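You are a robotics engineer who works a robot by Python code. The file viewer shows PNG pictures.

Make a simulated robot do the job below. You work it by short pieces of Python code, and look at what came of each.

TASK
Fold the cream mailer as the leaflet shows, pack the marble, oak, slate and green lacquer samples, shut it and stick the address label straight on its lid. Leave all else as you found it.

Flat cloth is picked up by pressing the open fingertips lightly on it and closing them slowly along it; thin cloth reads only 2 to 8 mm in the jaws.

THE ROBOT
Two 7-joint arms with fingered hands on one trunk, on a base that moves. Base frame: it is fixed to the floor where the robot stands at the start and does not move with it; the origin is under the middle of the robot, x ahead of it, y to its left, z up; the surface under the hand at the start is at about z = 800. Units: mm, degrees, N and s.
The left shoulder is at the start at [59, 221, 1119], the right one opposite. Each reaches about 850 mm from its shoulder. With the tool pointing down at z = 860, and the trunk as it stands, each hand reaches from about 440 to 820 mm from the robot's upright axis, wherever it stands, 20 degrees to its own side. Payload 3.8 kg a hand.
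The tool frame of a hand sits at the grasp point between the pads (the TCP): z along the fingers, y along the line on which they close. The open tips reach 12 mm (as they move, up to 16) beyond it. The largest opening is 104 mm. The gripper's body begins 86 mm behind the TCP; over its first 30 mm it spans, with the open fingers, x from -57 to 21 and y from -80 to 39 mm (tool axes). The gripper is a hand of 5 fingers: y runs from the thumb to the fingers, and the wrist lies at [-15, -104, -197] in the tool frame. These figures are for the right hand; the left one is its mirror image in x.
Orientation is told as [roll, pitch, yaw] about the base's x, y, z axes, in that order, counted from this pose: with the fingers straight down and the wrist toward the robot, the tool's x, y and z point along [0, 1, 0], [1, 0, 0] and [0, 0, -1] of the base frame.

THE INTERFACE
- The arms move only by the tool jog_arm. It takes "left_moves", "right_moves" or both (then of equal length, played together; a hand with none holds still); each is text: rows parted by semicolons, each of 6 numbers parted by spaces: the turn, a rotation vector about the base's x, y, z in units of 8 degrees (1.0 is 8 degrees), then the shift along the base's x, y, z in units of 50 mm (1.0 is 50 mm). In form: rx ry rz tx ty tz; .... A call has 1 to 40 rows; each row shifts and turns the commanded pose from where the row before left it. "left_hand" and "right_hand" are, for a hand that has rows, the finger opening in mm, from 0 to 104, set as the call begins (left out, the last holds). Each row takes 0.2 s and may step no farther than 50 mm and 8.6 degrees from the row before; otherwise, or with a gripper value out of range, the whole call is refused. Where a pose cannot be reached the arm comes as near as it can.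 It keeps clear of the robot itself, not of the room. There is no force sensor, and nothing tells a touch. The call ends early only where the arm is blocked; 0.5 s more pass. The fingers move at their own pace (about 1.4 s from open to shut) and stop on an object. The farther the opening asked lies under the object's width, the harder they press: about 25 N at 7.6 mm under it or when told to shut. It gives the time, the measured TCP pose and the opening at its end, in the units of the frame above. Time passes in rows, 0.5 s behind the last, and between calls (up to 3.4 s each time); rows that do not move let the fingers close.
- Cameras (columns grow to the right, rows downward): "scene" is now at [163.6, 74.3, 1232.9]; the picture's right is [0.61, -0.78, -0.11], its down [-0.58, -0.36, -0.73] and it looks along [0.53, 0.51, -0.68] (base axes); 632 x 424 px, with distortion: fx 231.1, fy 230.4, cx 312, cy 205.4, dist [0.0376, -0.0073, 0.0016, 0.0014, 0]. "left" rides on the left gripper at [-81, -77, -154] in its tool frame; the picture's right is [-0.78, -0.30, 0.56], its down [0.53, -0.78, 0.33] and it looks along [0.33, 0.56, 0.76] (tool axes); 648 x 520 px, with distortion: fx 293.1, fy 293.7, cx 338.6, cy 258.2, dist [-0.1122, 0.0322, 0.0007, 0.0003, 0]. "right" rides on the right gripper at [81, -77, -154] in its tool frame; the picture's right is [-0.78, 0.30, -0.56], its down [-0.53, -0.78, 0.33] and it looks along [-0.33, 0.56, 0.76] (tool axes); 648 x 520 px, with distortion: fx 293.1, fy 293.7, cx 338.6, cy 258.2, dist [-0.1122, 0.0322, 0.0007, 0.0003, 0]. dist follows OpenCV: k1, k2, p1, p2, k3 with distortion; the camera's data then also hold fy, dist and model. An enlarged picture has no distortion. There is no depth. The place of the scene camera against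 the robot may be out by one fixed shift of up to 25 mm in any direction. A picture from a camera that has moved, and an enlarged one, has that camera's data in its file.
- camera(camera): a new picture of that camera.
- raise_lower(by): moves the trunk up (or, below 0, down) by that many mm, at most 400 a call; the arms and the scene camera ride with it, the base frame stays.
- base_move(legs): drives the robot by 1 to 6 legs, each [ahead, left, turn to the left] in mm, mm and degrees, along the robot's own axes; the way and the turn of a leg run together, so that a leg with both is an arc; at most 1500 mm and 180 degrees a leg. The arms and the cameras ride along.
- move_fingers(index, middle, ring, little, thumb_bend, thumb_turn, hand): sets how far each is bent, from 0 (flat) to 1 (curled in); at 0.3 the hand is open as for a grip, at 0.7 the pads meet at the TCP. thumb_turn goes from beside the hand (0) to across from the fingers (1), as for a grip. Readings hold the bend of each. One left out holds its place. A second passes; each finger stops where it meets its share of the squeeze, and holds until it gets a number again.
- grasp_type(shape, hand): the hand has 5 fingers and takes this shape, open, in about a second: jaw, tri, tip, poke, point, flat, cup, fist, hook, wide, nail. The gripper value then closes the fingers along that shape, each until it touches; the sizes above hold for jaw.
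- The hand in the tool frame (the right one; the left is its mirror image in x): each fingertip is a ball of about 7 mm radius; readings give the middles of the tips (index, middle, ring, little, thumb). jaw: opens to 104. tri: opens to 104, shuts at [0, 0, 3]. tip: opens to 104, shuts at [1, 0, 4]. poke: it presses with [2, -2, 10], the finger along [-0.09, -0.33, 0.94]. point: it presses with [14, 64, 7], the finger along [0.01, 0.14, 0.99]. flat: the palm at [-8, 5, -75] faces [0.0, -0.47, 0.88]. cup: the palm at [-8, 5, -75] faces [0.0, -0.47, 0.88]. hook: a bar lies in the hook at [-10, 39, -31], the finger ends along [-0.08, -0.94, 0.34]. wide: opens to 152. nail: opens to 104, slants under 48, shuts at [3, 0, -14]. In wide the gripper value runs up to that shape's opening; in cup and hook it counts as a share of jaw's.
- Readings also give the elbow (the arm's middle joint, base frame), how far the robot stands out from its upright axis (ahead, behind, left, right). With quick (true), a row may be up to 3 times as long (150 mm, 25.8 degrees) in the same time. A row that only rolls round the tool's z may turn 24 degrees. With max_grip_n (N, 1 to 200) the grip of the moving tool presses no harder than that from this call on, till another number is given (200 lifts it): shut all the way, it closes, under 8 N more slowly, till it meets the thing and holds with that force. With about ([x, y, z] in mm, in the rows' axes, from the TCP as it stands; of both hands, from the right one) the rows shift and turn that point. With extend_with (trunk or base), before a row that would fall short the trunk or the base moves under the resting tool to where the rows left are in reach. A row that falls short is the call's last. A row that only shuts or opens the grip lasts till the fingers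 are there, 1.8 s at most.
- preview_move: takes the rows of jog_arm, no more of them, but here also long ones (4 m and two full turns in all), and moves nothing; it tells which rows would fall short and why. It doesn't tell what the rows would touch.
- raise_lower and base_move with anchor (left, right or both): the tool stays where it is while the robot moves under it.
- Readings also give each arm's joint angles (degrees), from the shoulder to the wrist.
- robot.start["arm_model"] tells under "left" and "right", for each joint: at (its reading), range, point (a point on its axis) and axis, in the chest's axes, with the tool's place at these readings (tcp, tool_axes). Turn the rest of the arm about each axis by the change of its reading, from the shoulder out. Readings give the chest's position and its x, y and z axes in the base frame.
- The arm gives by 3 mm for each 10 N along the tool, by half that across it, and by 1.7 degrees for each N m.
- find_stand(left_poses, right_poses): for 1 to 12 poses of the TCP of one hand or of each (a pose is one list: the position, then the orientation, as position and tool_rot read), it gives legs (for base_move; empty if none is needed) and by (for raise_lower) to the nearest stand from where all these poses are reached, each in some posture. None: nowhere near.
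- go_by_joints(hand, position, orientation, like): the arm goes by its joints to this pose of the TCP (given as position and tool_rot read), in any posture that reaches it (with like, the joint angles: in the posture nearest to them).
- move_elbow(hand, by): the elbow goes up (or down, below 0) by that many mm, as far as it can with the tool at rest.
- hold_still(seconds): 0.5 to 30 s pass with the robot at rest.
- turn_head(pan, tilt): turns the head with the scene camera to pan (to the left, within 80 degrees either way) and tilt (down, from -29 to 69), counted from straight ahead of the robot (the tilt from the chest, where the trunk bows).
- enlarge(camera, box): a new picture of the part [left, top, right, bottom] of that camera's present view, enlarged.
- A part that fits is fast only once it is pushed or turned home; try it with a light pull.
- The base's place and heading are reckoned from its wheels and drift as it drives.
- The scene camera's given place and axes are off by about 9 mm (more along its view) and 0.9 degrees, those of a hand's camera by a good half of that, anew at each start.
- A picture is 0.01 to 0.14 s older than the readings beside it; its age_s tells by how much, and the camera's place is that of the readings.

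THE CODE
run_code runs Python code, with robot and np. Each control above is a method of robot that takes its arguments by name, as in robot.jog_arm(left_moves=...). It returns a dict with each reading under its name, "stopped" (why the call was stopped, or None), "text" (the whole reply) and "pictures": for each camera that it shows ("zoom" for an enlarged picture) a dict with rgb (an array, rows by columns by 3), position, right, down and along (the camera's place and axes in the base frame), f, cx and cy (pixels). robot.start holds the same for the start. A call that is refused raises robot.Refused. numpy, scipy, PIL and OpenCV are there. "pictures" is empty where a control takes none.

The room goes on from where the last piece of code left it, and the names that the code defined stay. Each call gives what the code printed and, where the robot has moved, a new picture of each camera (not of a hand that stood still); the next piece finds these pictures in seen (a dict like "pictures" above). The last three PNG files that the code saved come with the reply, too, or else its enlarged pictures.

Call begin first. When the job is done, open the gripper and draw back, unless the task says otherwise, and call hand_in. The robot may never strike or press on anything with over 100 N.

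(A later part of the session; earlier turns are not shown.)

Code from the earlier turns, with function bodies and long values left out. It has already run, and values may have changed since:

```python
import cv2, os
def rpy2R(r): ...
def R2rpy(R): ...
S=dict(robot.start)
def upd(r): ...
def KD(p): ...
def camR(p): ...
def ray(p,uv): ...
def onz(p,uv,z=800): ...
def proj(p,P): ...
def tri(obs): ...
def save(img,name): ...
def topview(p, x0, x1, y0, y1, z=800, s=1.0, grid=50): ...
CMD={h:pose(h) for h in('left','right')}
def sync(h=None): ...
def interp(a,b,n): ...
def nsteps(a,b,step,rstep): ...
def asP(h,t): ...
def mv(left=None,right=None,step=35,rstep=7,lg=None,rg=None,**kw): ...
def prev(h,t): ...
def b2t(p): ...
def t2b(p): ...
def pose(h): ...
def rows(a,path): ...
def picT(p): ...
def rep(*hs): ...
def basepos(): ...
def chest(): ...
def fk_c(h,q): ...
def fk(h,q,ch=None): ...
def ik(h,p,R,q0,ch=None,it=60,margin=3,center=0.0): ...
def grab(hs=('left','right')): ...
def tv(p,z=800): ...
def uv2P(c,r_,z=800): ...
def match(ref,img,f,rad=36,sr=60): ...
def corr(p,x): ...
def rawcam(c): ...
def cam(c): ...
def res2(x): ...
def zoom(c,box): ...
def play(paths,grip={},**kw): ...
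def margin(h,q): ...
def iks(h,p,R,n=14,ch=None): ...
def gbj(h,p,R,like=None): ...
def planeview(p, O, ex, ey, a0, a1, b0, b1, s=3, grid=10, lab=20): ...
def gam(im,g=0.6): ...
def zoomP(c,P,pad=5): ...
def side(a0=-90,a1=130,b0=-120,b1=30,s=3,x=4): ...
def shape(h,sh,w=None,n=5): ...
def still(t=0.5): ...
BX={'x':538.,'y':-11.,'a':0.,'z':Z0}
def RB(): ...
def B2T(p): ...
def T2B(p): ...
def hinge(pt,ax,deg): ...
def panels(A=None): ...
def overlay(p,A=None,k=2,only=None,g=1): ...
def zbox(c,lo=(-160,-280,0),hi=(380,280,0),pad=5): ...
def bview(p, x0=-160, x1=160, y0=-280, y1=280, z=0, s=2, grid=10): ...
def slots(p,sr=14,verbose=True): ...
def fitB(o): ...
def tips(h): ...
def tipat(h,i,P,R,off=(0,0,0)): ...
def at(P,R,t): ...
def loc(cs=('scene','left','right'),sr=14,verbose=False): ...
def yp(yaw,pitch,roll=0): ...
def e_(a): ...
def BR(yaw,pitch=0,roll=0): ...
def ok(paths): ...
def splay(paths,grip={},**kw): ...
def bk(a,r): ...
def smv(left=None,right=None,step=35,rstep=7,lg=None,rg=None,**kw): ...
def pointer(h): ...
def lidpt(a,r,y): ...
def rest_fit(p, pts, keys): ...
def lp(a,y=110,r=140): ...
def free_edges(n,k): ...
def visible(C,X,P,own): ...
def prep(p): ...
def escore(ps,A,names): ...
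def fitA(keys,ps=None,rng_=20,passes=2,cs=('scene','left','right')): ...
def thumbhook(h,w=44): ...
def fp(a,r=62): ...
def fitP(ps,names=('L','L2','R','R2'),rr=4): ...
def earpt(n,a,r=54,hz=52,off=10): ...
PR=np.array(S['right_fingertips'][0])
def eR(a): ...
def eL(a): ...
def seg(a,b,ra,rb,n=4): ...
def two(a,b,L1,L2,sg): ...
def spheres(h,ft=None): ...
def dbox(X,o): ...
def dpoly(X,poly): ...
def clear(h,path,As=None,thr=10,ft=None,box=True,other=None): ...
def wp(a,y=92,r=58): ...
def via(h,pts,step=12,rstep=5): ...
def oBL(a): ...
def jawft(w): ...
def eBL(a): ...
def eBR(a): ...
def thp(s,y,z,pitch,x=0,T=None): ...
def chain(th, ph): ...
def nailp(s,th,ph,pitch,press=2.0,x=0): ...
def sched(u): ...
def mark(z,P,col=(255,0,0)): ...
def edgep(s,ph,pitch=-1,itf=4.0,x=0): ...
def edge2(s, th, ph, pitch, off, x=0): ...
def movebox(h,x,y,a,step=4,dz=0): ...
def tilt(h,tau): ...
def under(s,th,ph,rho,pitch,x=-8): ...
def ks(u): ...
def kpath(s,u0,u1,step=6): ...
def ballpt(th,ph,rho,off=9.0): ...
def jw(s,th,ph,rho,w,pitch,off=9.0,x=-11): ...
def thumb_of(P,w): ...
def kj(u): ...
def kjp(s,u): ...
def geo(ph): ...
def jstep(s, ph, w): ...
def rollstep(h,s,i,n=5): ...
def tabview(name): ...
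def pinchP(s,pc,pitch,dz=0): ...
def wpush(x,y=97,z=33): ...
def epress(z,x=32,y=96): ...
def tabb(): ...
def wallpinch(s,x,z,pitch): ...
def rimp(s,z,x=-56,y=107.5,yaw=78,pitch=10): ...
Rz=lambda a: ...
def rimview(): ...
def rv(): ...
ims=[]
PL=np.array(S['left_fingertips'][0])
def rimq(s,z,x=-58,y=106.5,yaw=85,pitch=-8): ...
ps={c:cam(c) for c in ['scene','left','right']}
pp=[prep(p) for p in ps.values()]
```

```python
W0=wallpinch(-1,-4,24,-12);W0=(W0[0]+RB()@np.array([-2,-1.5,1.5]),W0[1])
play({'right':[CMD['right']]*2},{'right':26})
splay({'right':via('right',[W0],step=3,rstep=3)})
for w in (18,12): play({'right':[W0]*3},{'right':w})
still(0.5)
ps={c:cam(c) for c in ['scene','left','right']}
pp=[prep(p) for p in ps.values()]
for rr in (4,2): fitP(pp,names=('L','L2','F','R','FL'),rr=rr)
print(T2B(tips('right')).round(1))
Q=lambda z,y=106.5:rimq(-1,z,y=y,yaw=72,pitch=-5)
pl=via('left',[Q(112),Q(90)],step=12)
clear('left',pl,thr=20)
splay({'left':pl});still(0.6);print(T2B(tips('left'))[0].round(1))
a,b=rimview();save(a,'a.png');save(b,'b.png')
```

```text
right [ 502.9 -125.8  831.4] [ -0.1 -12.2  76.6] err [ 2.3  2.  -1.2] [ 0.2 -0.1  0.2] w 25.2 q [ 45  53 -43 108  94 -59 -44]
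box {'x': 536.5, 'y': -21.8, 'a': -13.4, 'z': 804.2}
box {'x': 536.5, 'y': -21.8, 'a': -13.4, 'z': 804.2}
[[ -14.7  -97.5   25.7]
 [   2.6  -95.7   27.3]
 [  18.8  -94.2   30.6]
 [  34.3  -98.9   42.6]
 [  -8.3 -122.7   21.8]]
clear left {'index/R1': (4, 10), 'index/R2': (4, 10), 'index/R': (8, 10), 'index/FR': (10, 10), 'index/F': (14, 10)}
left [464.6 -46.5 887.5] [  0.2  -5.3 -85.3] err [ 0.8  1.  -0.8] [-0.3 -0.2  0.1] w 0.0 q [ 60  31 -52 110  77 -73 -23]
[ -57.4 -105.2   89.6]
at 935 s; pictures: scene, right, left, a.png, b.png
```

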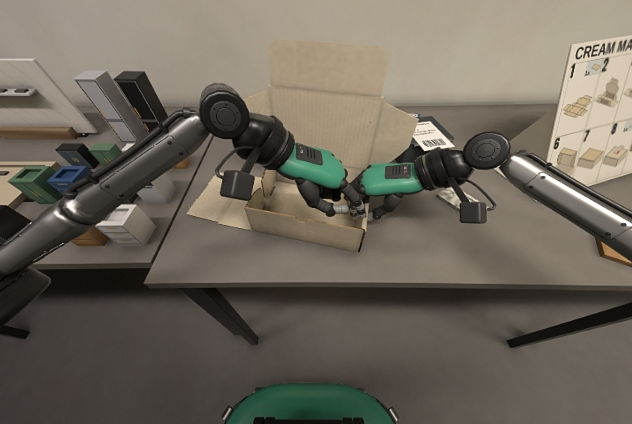

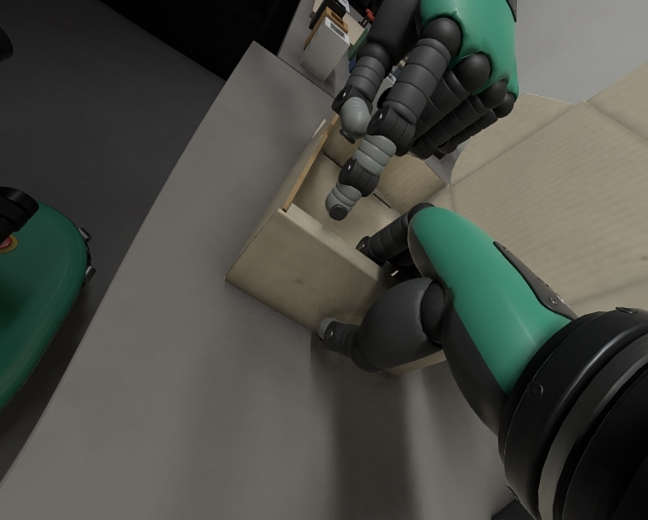

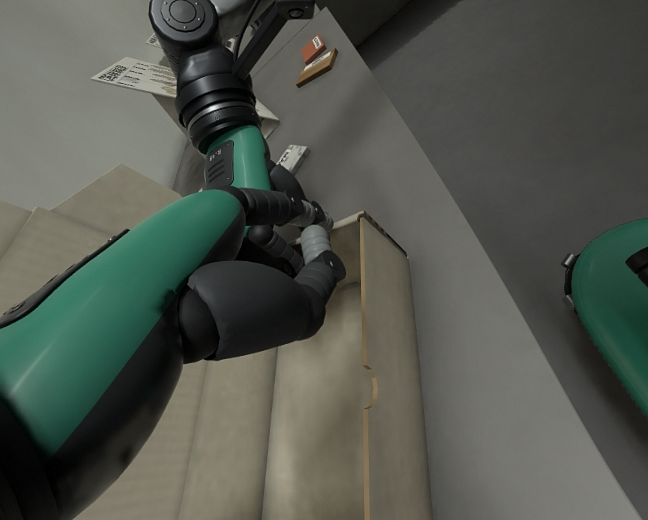

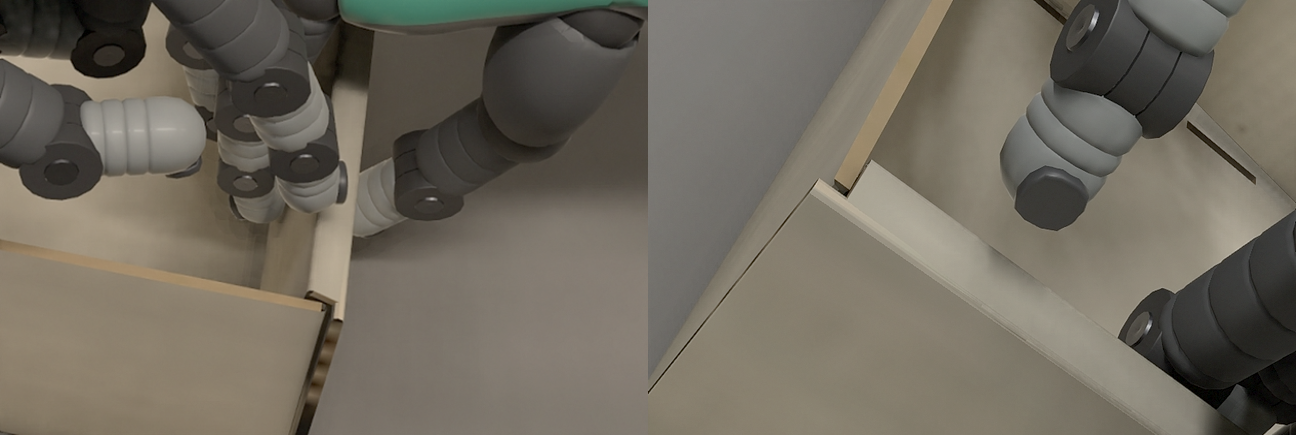

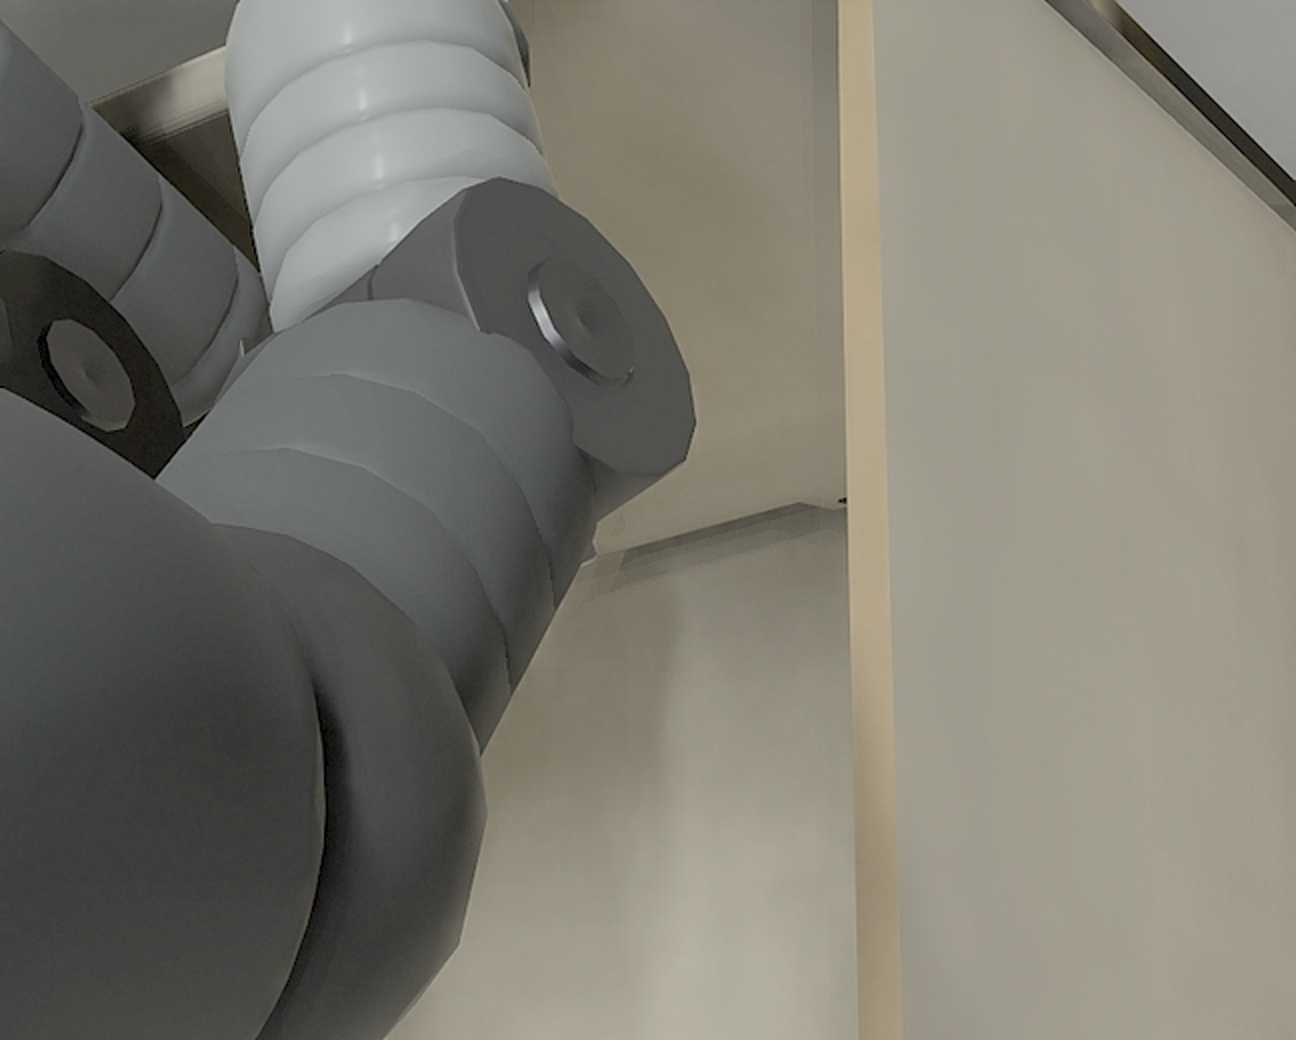

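```python
def rv():
    z1=zoomP('scene',B2T([(-85,-85,55),(-85,-130,55),(-30,-85,100),(-30,-130,100)]))
    z2=zoomP('left',B2T([(-40,-98,0),(-40,-110,10),(-5,-98,0),(-5,-110,10)]))
    return np.vstack([cv2.resize(gam(z1['rgb'],0.7),(432,290)),cv2.resize(gam(z2['rgb'],0.55),(432,347))])
splay({'left':[Q(z,108.3) for z in (88,86,84.5,83.5)]})
play({'right':[W0]*3},{'right':6},max_grip_n=8);still(0.5)
ims=[rv()];print(T2B(tips('left'))[0].round(1))
for zs in ([82,80,78],[76,75,74]):
    splay({'left':[Q(z,108.3) for z in zs]});still(0.6);rep('left');print(T2B(tips('left'))[0].round(1),S['left_fingertips'][0]);ims.append(rv())
save(np.hstack(ims),'a.png')
```

```text
left [462.9 -48.1 881.6] [  0.2  -5.3 -85.3] err [-0.4  1.2 -0.2] [-0.3 -0.2  0.1] w 0.0 q [ 59  31 -53 110  76 -73 -23]
[ -59.5 -107.1   83.6]
left [464.1 -49.  878. ] [  0.3  -5.6 -85.4] err [0.7 0.3 1.7] [-0.6 -0.3  0. ] w 0.0 q [ 58  31 -53 110  76 -72 -24]
left [464.  -49.3 878.2] [  0.3  -5.8 -85.4] err [ 0.6 -0.   1.9] [-0.8 -0.4  0. ] w 0.0 q [ 58  31 -53 110  76 -72 -24]
[ -58.  -108.4   80.5] [-14.2, 63.9, -0.1]
left [463.6 -48.6 878.1] [  0.1  -6.3 -85.5] err [0.2 0.6 5.8] [-1.3 -0.2 -0.1] w 0.0 q [ 58  31 -52 110  76 -71 -24]
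left [463.7 -48.9 878.1] [  0.1  -6.5 -85.4] err [0.3 0.4 5.8] [-1.5 -0.2  0. ] w 0.0 q [ 58  31 -52 110  76 -71 -24]
[ -58.5 -106.3   82.3] [-13.7, 62.4, -1.3]
at 941 s; pictures: scene, left, a.png
```

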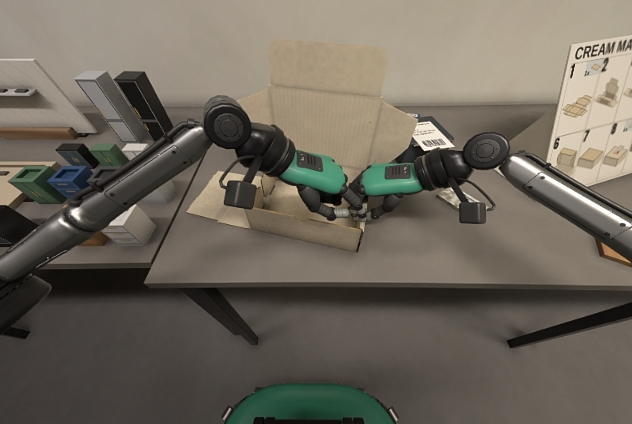

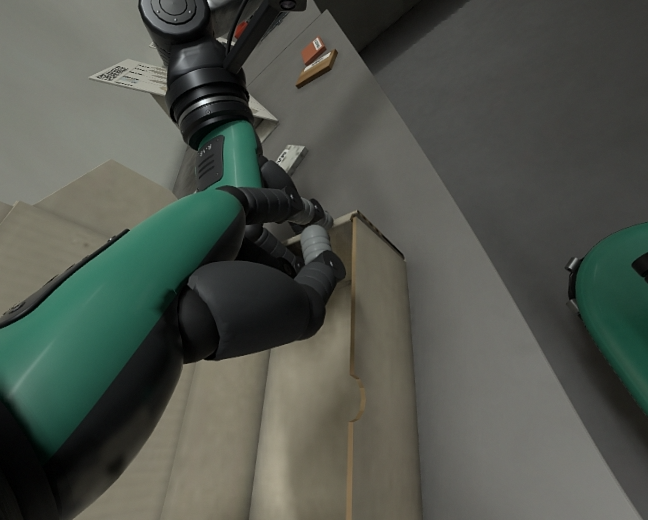

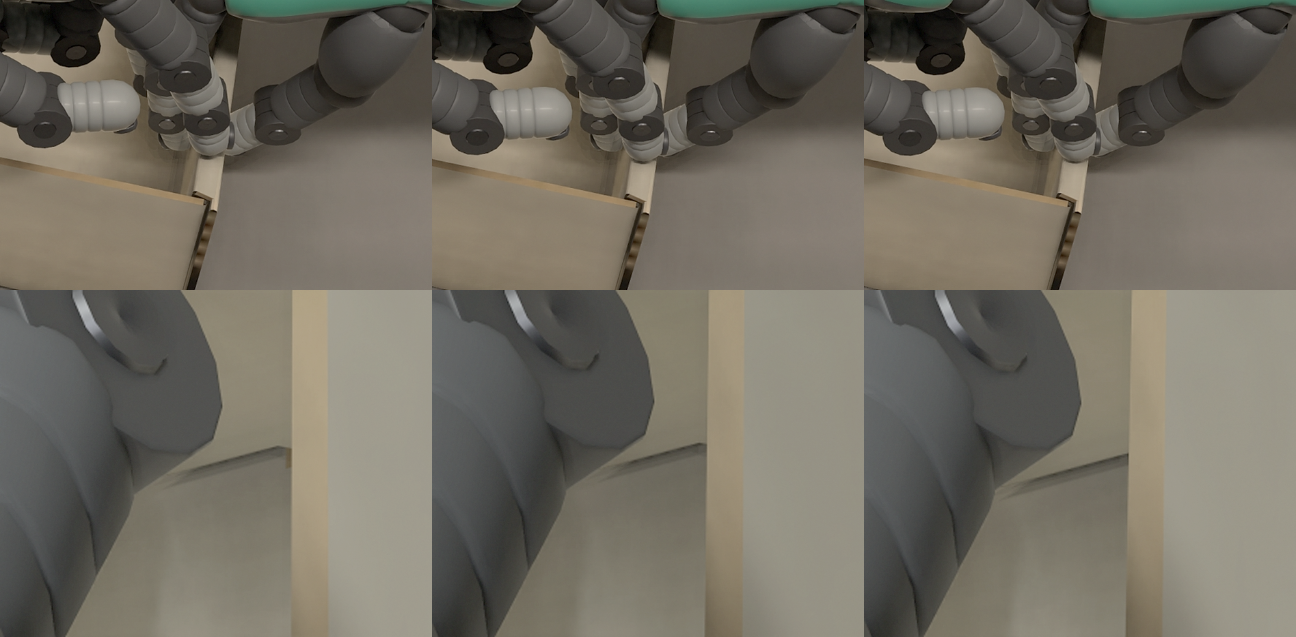

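```python
pts=B2T([(-84,-98,62),(-84,-120,62),(-64,-98,84),(-64,-120,84)])
zr=zoomP('right',pts);zl=zoomP('left',pts);zs=zoomP('scene',pts)
z2=zoomP('left',B2T([(-30,-100,0),(-30,-110,8),(-5,-100,0),(-5,-110,8)]))
save(np.vstack([np.hstack([gam(zr['rgb'],0.7),gam(zl['rgb'],0.7)]),np.hstack([cv2.resize(gam(zs['rgb'],0.7),(648,435)),gam(z2['rgb'],0.55)[40:475]])]),'a.png')
```

```text
at 941 s; pictures: a.png
```

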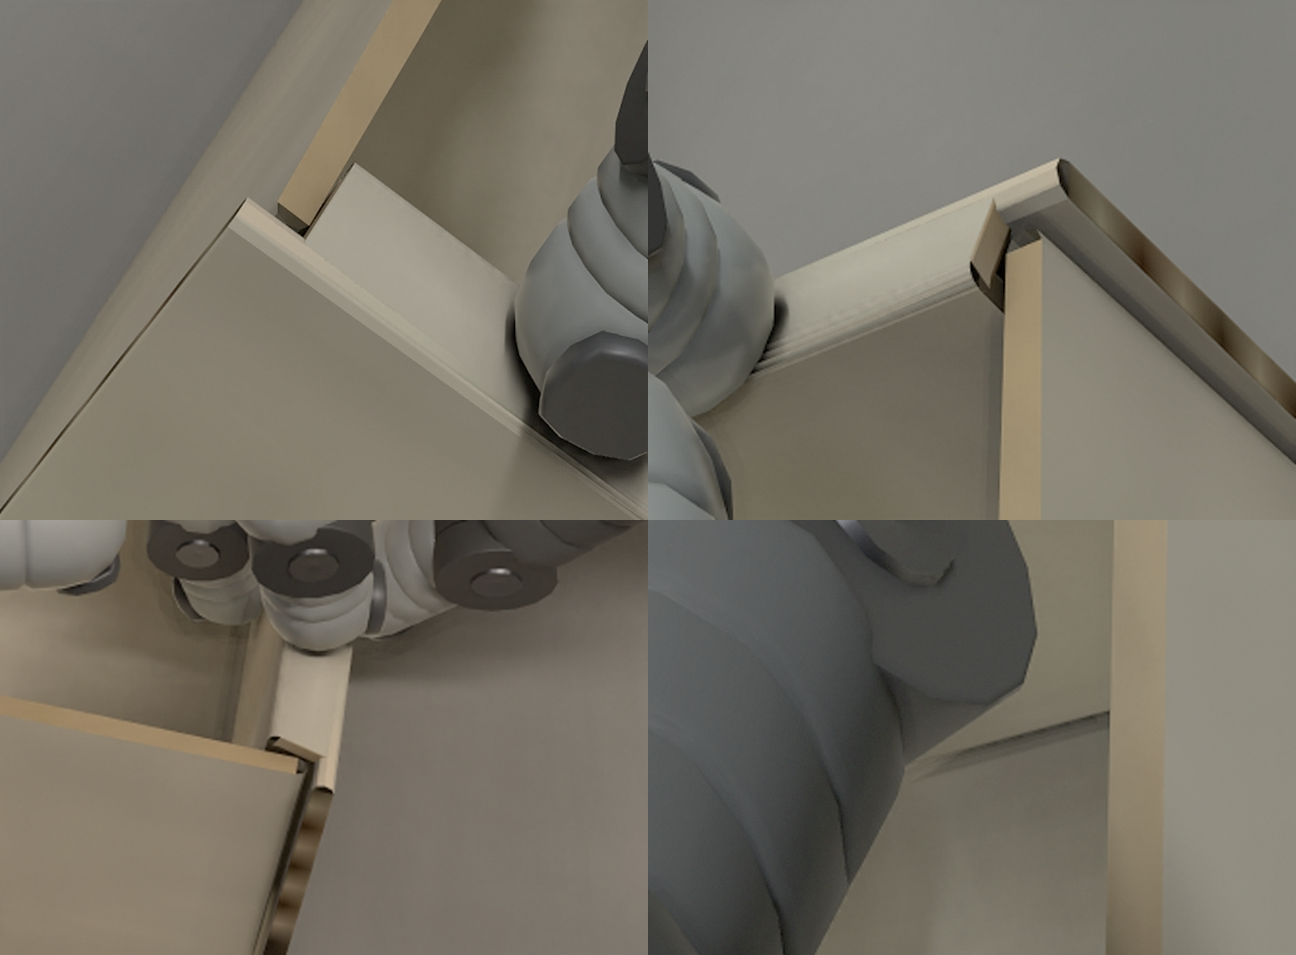

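```python
for n,a,b in [('strip outer',(305,238),(996-648,201)),('strip inner',(355,163),(973-648,261)),('F top outer',(278,203),(1042-648,240)),('F top inner',(308,224),(1008-648,252)),('R top',(246,199),(1060-648,160))]:
    r=tri([(zr,a),(zl,b)]);print(n,T2B(r[0]).round(1),np.round(r[1],1))
```

```text
strip outer [ -76.6 -111.3   75.1] [0.3 0.3]
strip inner [ -76.5 -105.7   77.4] [0.1 0.1]
F top outer [ -78.7 -108.5   73.7] [0.3 0.3]
F top inner [ -76.6 -108.6   73.8] [0.3 0.3]
R top [ -80.8 -112.    75.4] [0.1 0.1]
at 941 s; pictures: none, as the robot has not moved
```

```python
def corner():
    pts=B2T([(-86,-96,62),(-86,-122,62),(-62,-96,84),(-62,-122,84)])
    return np.hstack([cv2.resize(gam(zoomP('scene',pts)['rgb'],0.7),(648,435)),gam(zoomP('right',pts)['rgb'],0.7)[40:475]])
splay({'left':[Q(z,108) for z in (78,82,86,92)]})
Fp=lambda x,z=64,y=72:rimq(-1,z,x=x,y=y,yaw=80,pitch=0)
pl=via('left',[Fp(-58,95),Fp(-60)],step=10)
clear('left',pl+[Fp(-72)],thr=12)
splay({'left':pl});still(0.5);a=corner()
splay({'left':[Fp(x) for x in (-63,-65,-67,-68.5,-70,-71)]});still(0.6);print(T2B(tips('left'))[0].round(1));b=corner()
save(np.vstack([a,b]),'a.png')
```

```text
left [462.3 -47.6 890.3] [  0.2  -5.4 -85.4] err [-1.1  1.4 -0. ] [-0.4 -0.2  0. ] w 0.0 q [ 60  31 -52 110  77 -74 -22]
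clear left {'index/F': (-6, 8), 'thumb/F': (4, 7), 'index/R1': (9, 0), 'index/R2': (9, 0)}
left [478.8 -13.9 866.2] [  0.1  -0.3 -93.4] err [ 0.1  1.1 -1.7] [-0.3 -0.1  0. ] w 0.0 q [ 61  31 -53 104  82 -79 -36]
left [468.4 -10.8 868.2] [  0.2  -0.3 -93.3] err [0.4 1.6 0.3] [-0.3 -0.2  0.1] w 96.2 q [ 61  33 -54 106  82 -78 -34]
[-71.3 -70.2  64.7]
at 947 s; pictures: scene, left, a.png
```

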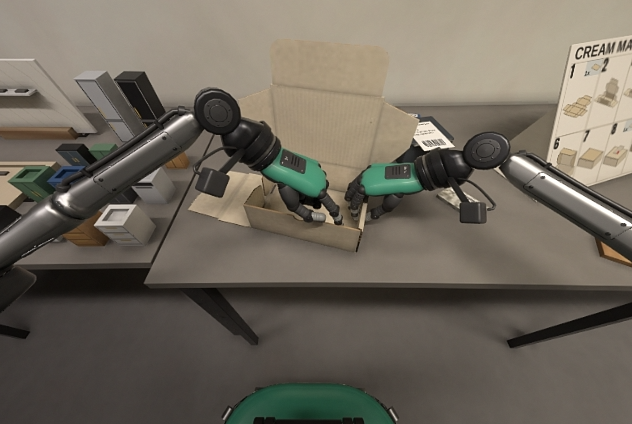

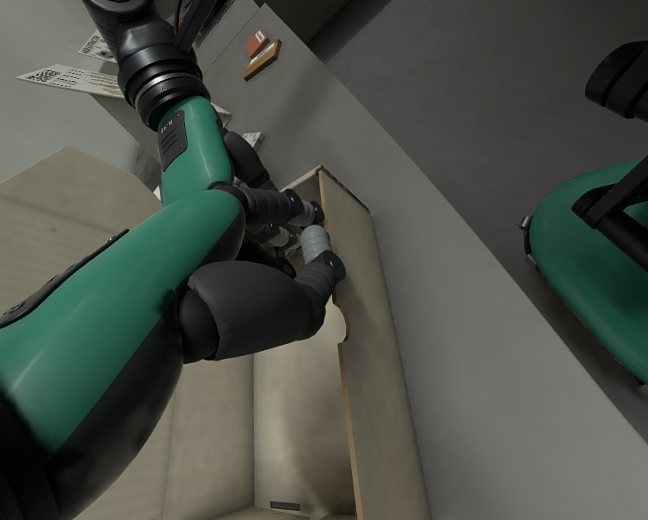

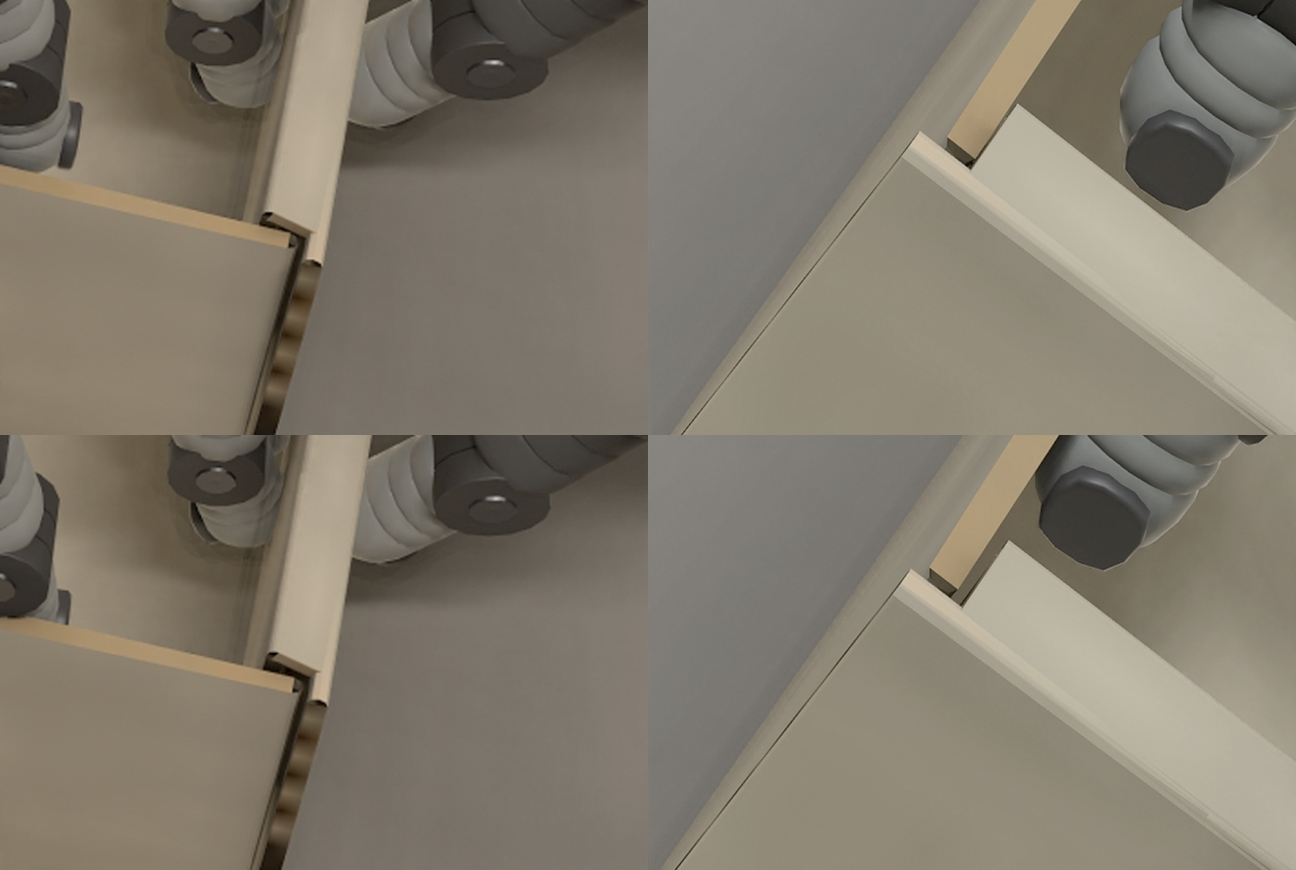

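```python
splay({'left':[Fp(x) for x in (-72,-73,-74)]});still(0.6);print(T2B(tips('left'))[0].round(1));a=corner()
splay({'left':via('left',[Fp(-62),Fp(-60,92)],step=6)});still(0.5)
ps={c:cam(c) for c in ['scene','left','right']}
pp=[prep(p) for p in ps.values()]
for rr in (5,2): fitP(pp,names=('L','L2','F','R','FL'),rr=rr)
b=corner()
save(np.vstack([a,b]),'a.png');save(overlay(ps['left']),'b.png')
```

```text
left [464.8 -10.3 866.7] [  0.2  -0.3 -93.3] err [-0.3  1.4 -1.2] [-0.3 -0.2  0.1] w 95.9 q [ 60  34 -53 107  82 -78 -34]
[-74.8 -70.   63.5]
left [477.9 -14.2 895.3] [  0.2  -0.4 -93.3] err [-0.8  0.8 -0.6] [-0.4 -0.2  0.1] w 0.0 q [ 64  31 -52 104  84 -81 -33]
box {'x': 534.2, 'y': -14.2, 'a': -13.9, 'z': 804.2}
box {'x': 535.0, 'y': -14.0, 'a': -13.9, 'z': 804.2}
at 951 s; pictures: scene, left, a.png, b.png
```

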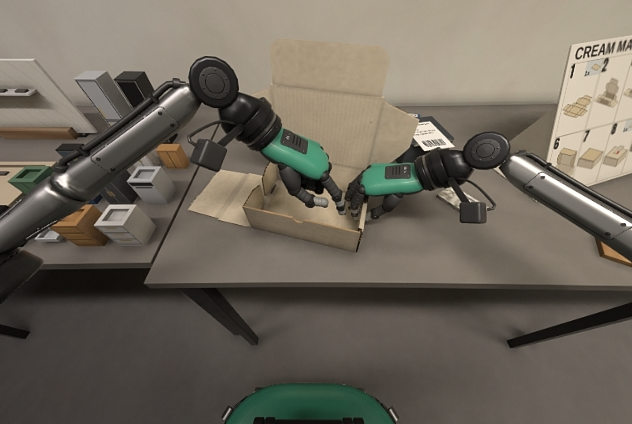

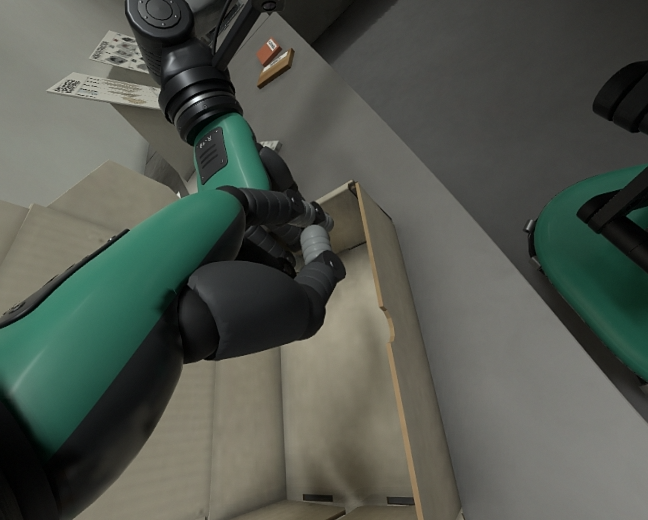

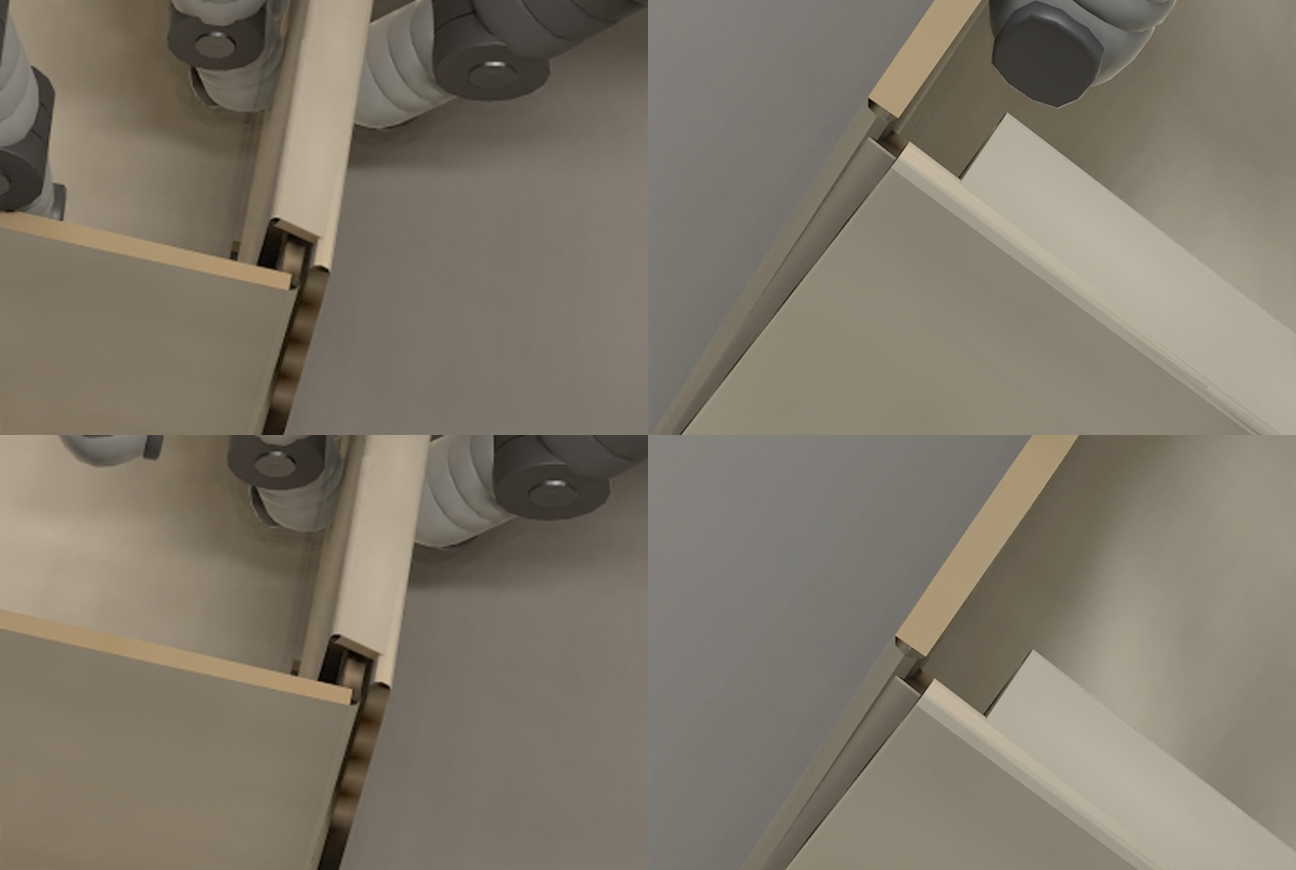

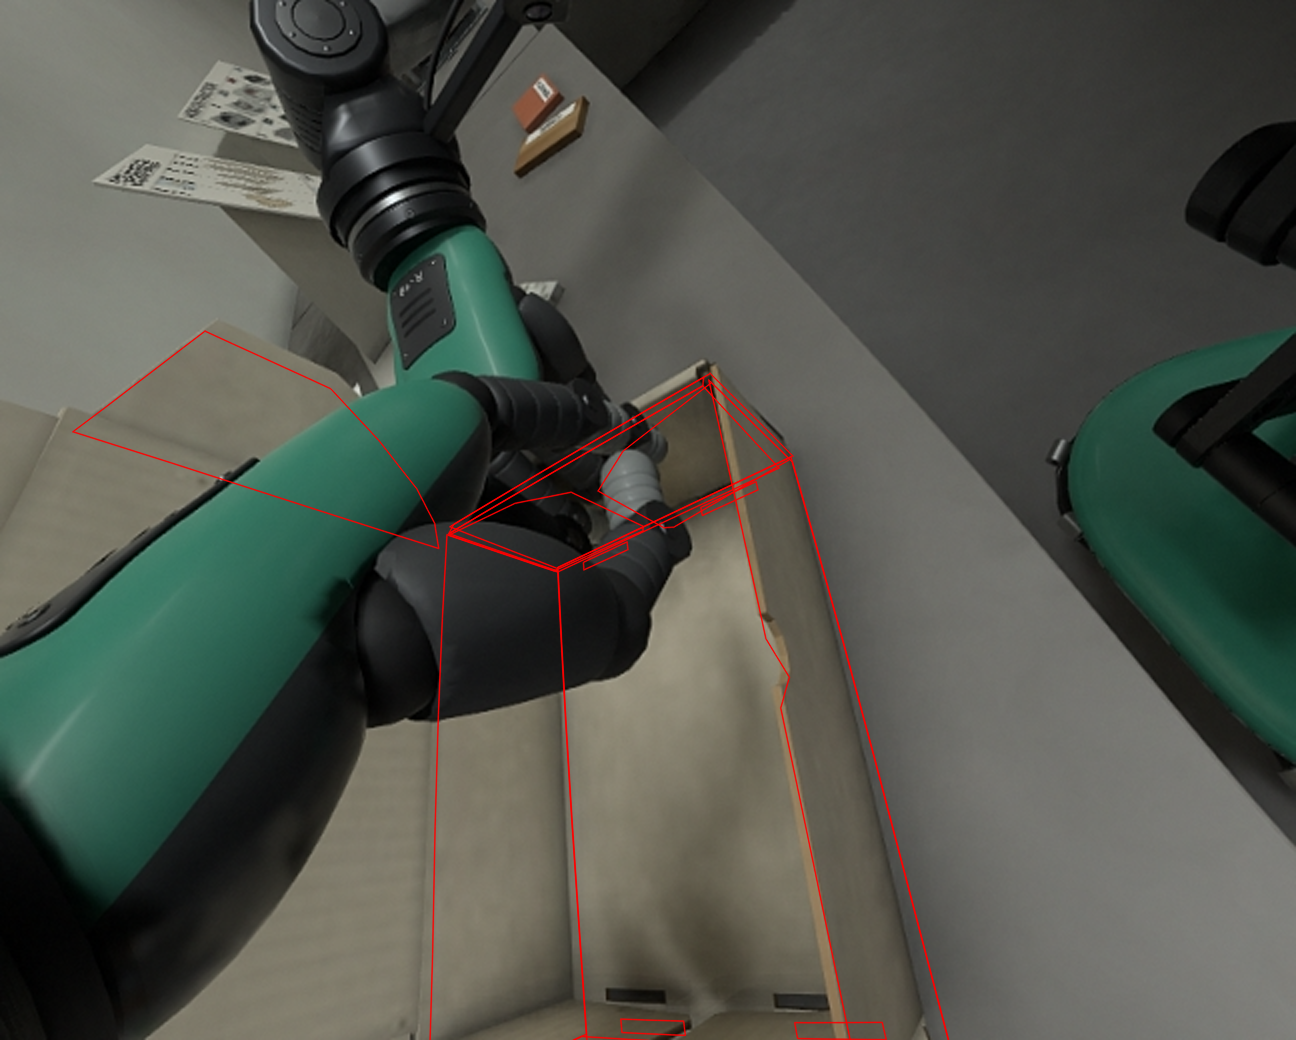

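```python
BX.update(x=535.5,y=-20.5,a=-13.9)
pts=B2T([(-86,-96,62),(-86,-122,62),(-62,-96,84),(-62,-122,84)])
zr=zoomP('right',pts);zl=zoomP('left',pts)
save(np.hstack([gam(zr['rgb'],0.7),gam(zl['rgb'],0.7)]),'a.png')
save(overlay(ps['scene']),'b.png');save(overlay(ps['left']),'c.png')
```

```text
at 951 s; pictures: a.png, b.png, c.png
```

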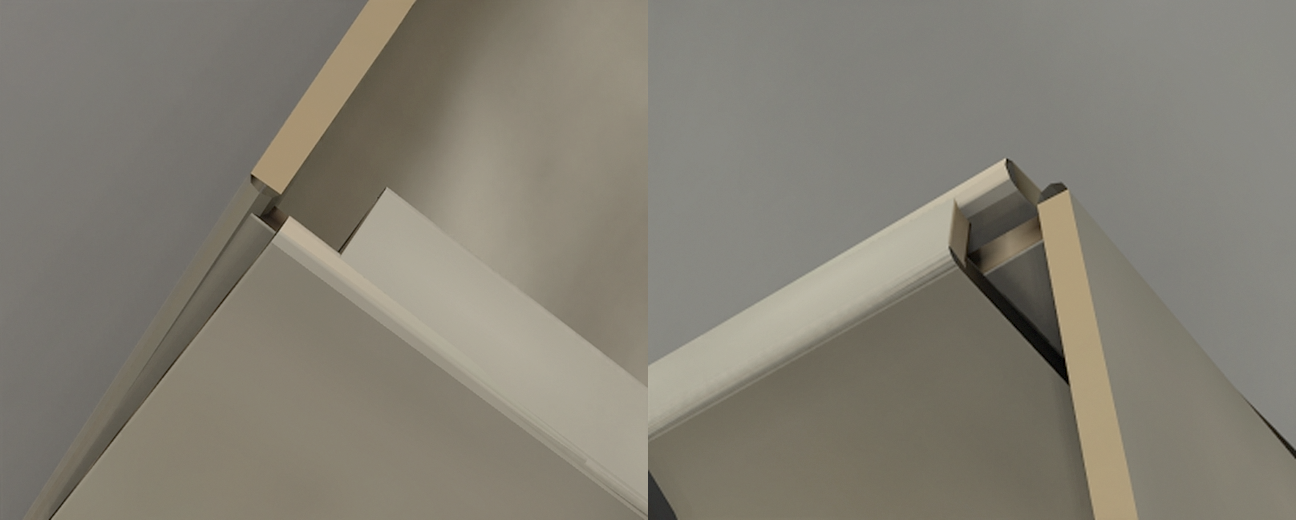

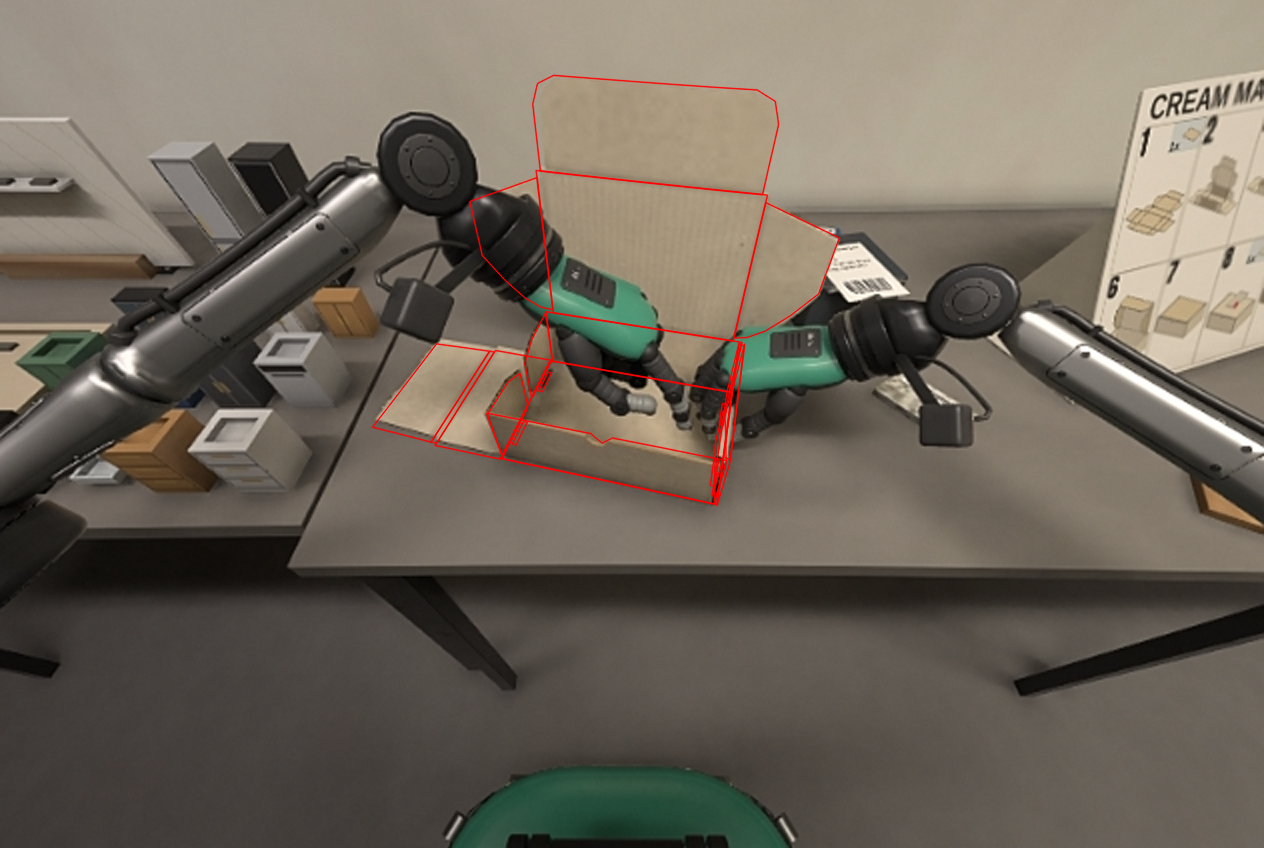

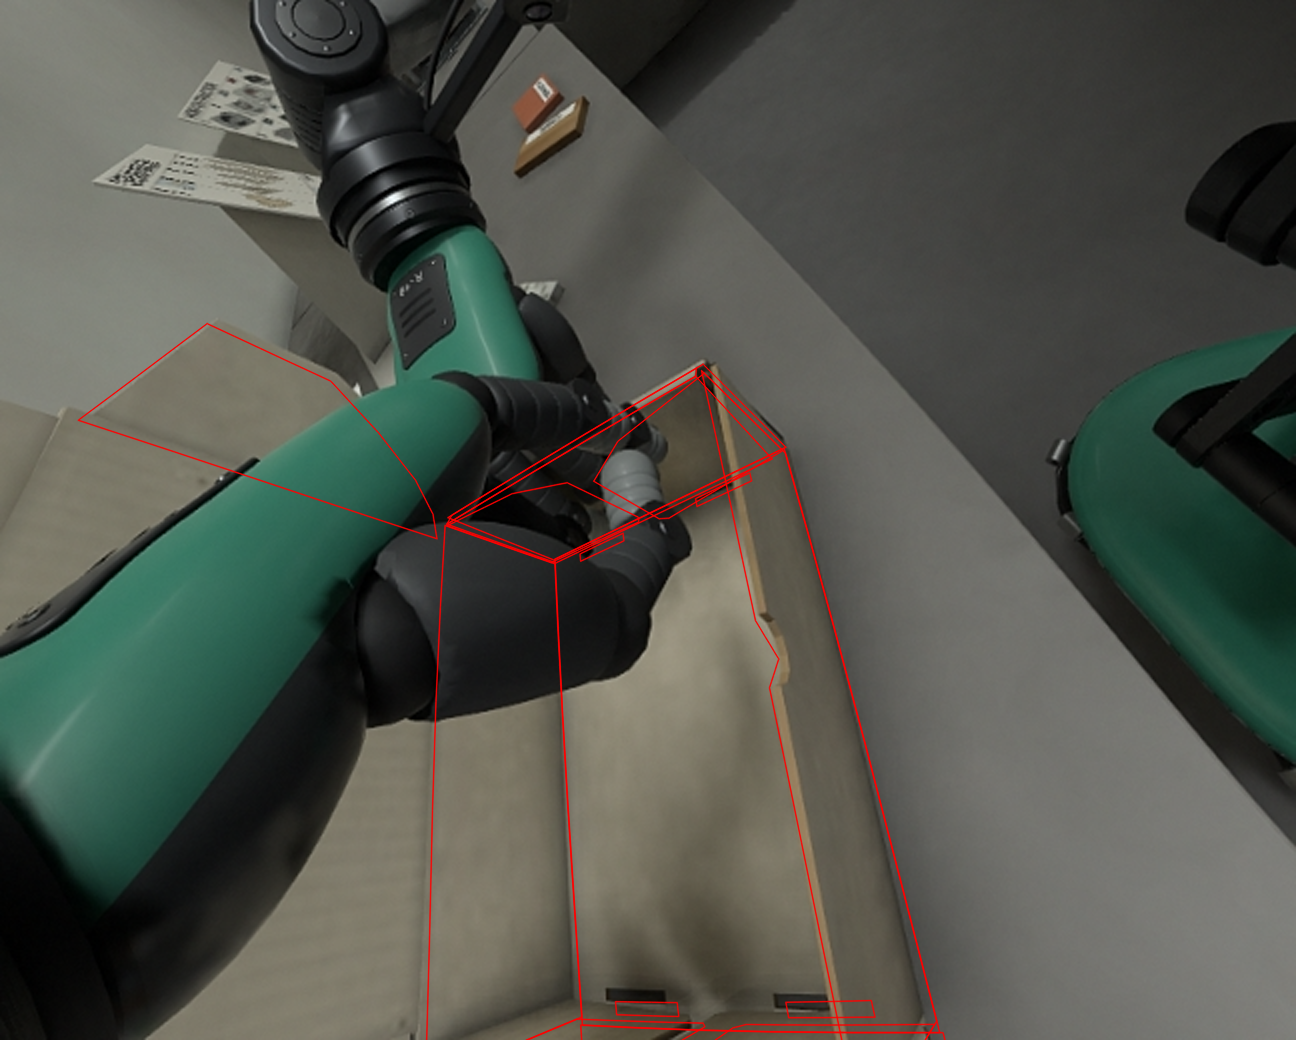

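```python
pt={}
for n,a,b in [('strip outer',(340,254),(954-648,200)),('strip inner',(387,188),(950-648,245)),('F top outer',(252,175),(1069-648,191)),('F top inner',(280,195),(1040-648,205)),('R top',(290,216),(1007-648,159))]:
    r=tri([(zr,a),(zl,b)]);pt[n]=T2B(r[0]);print(n,T2B(r[0]).round(1),np.round(r[1],1))
yi=-pt['strip inner'][1];print(yi)
Q=lambda z,y:rimq(-1,z,x=-55,y=y,yaw=72,pitch=-5)
splay({'left':via('left',[Q(94,yi+2),Q(86,yi+2)],step=8)});still(0.5);print(T2B(tips('left'))[0].round(1))
ims=[]
for zs in ([84,82,80,78],[76,75,74,73]):
    splay({'left':[Q(z,yi+2) for z in zs]});still(0.6);rep('left');print(T2B(tips('left'))[0].round(1),S['left_fingertips'][0]);ims.append(corner())
save(np.vstack(ims),'a.png')
```

```text
strip outer [ -74.7 -112.2   75.6] [0.1 0.1]
strip inner [ -74.6 -106.5   77.9] [0.2 0.2]
F top outer [ -82.1 -109.    74. ] [0.2 0.2]
F top inner [ -79.9 -109.2   74.2] [0.2 0.2]
R top [ -79.  -112.6   76. ] [0.3 0.3]
106.45303508350686
left [465.6 -47.2 883.4] [  0.1  -5.4 -85.7] err [ 0.6  1.1 -0.9] [-0.4 -0.1  0.2] w 0.0 q [ 60  31 -53 110  77 -73 -23]
[ -55.3 -106.    85.1]
left [464.9 -46.6 879.1] [  0.   -5.7 -85.8] err [-0.1  1.6  2.8] [-0.7 -0.1  0.1] w 96.0 q [ 59  31 -53 109  77 -72 -24]
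left [464.5 -46.6 878. ] [  0.   -5.9 -85.7] err [-0.4  1.6  1.7] [-0.9 -0.1  0.2] w 0.0 q [ 59  31 -53 109  77 -72 -24]
[ -55.7 -105.9   79.7] [-13.3, 62.8, 0.6]
left [466.  -47.7 876.3] [  0.1  -6.3 -85.6] err [1.  0.5 5. ] [-1.3 -0.2  0.3] w 96.0 q [ 58  31 -53 109  77 -71 -25]
left [464.3 -48.4 875.7] [  0.1  -6.4 -85.6] err [-0.6 -0.2  4.4] [-1.4 -0.2  0.3] w 0.0 q [ 58  31 -53 109  77 -71 -25]
[ -56.  -107.7   78.2] [-13.9, 62.6, 0.3]
at 958 s; pictures: scene, left, a.png
```

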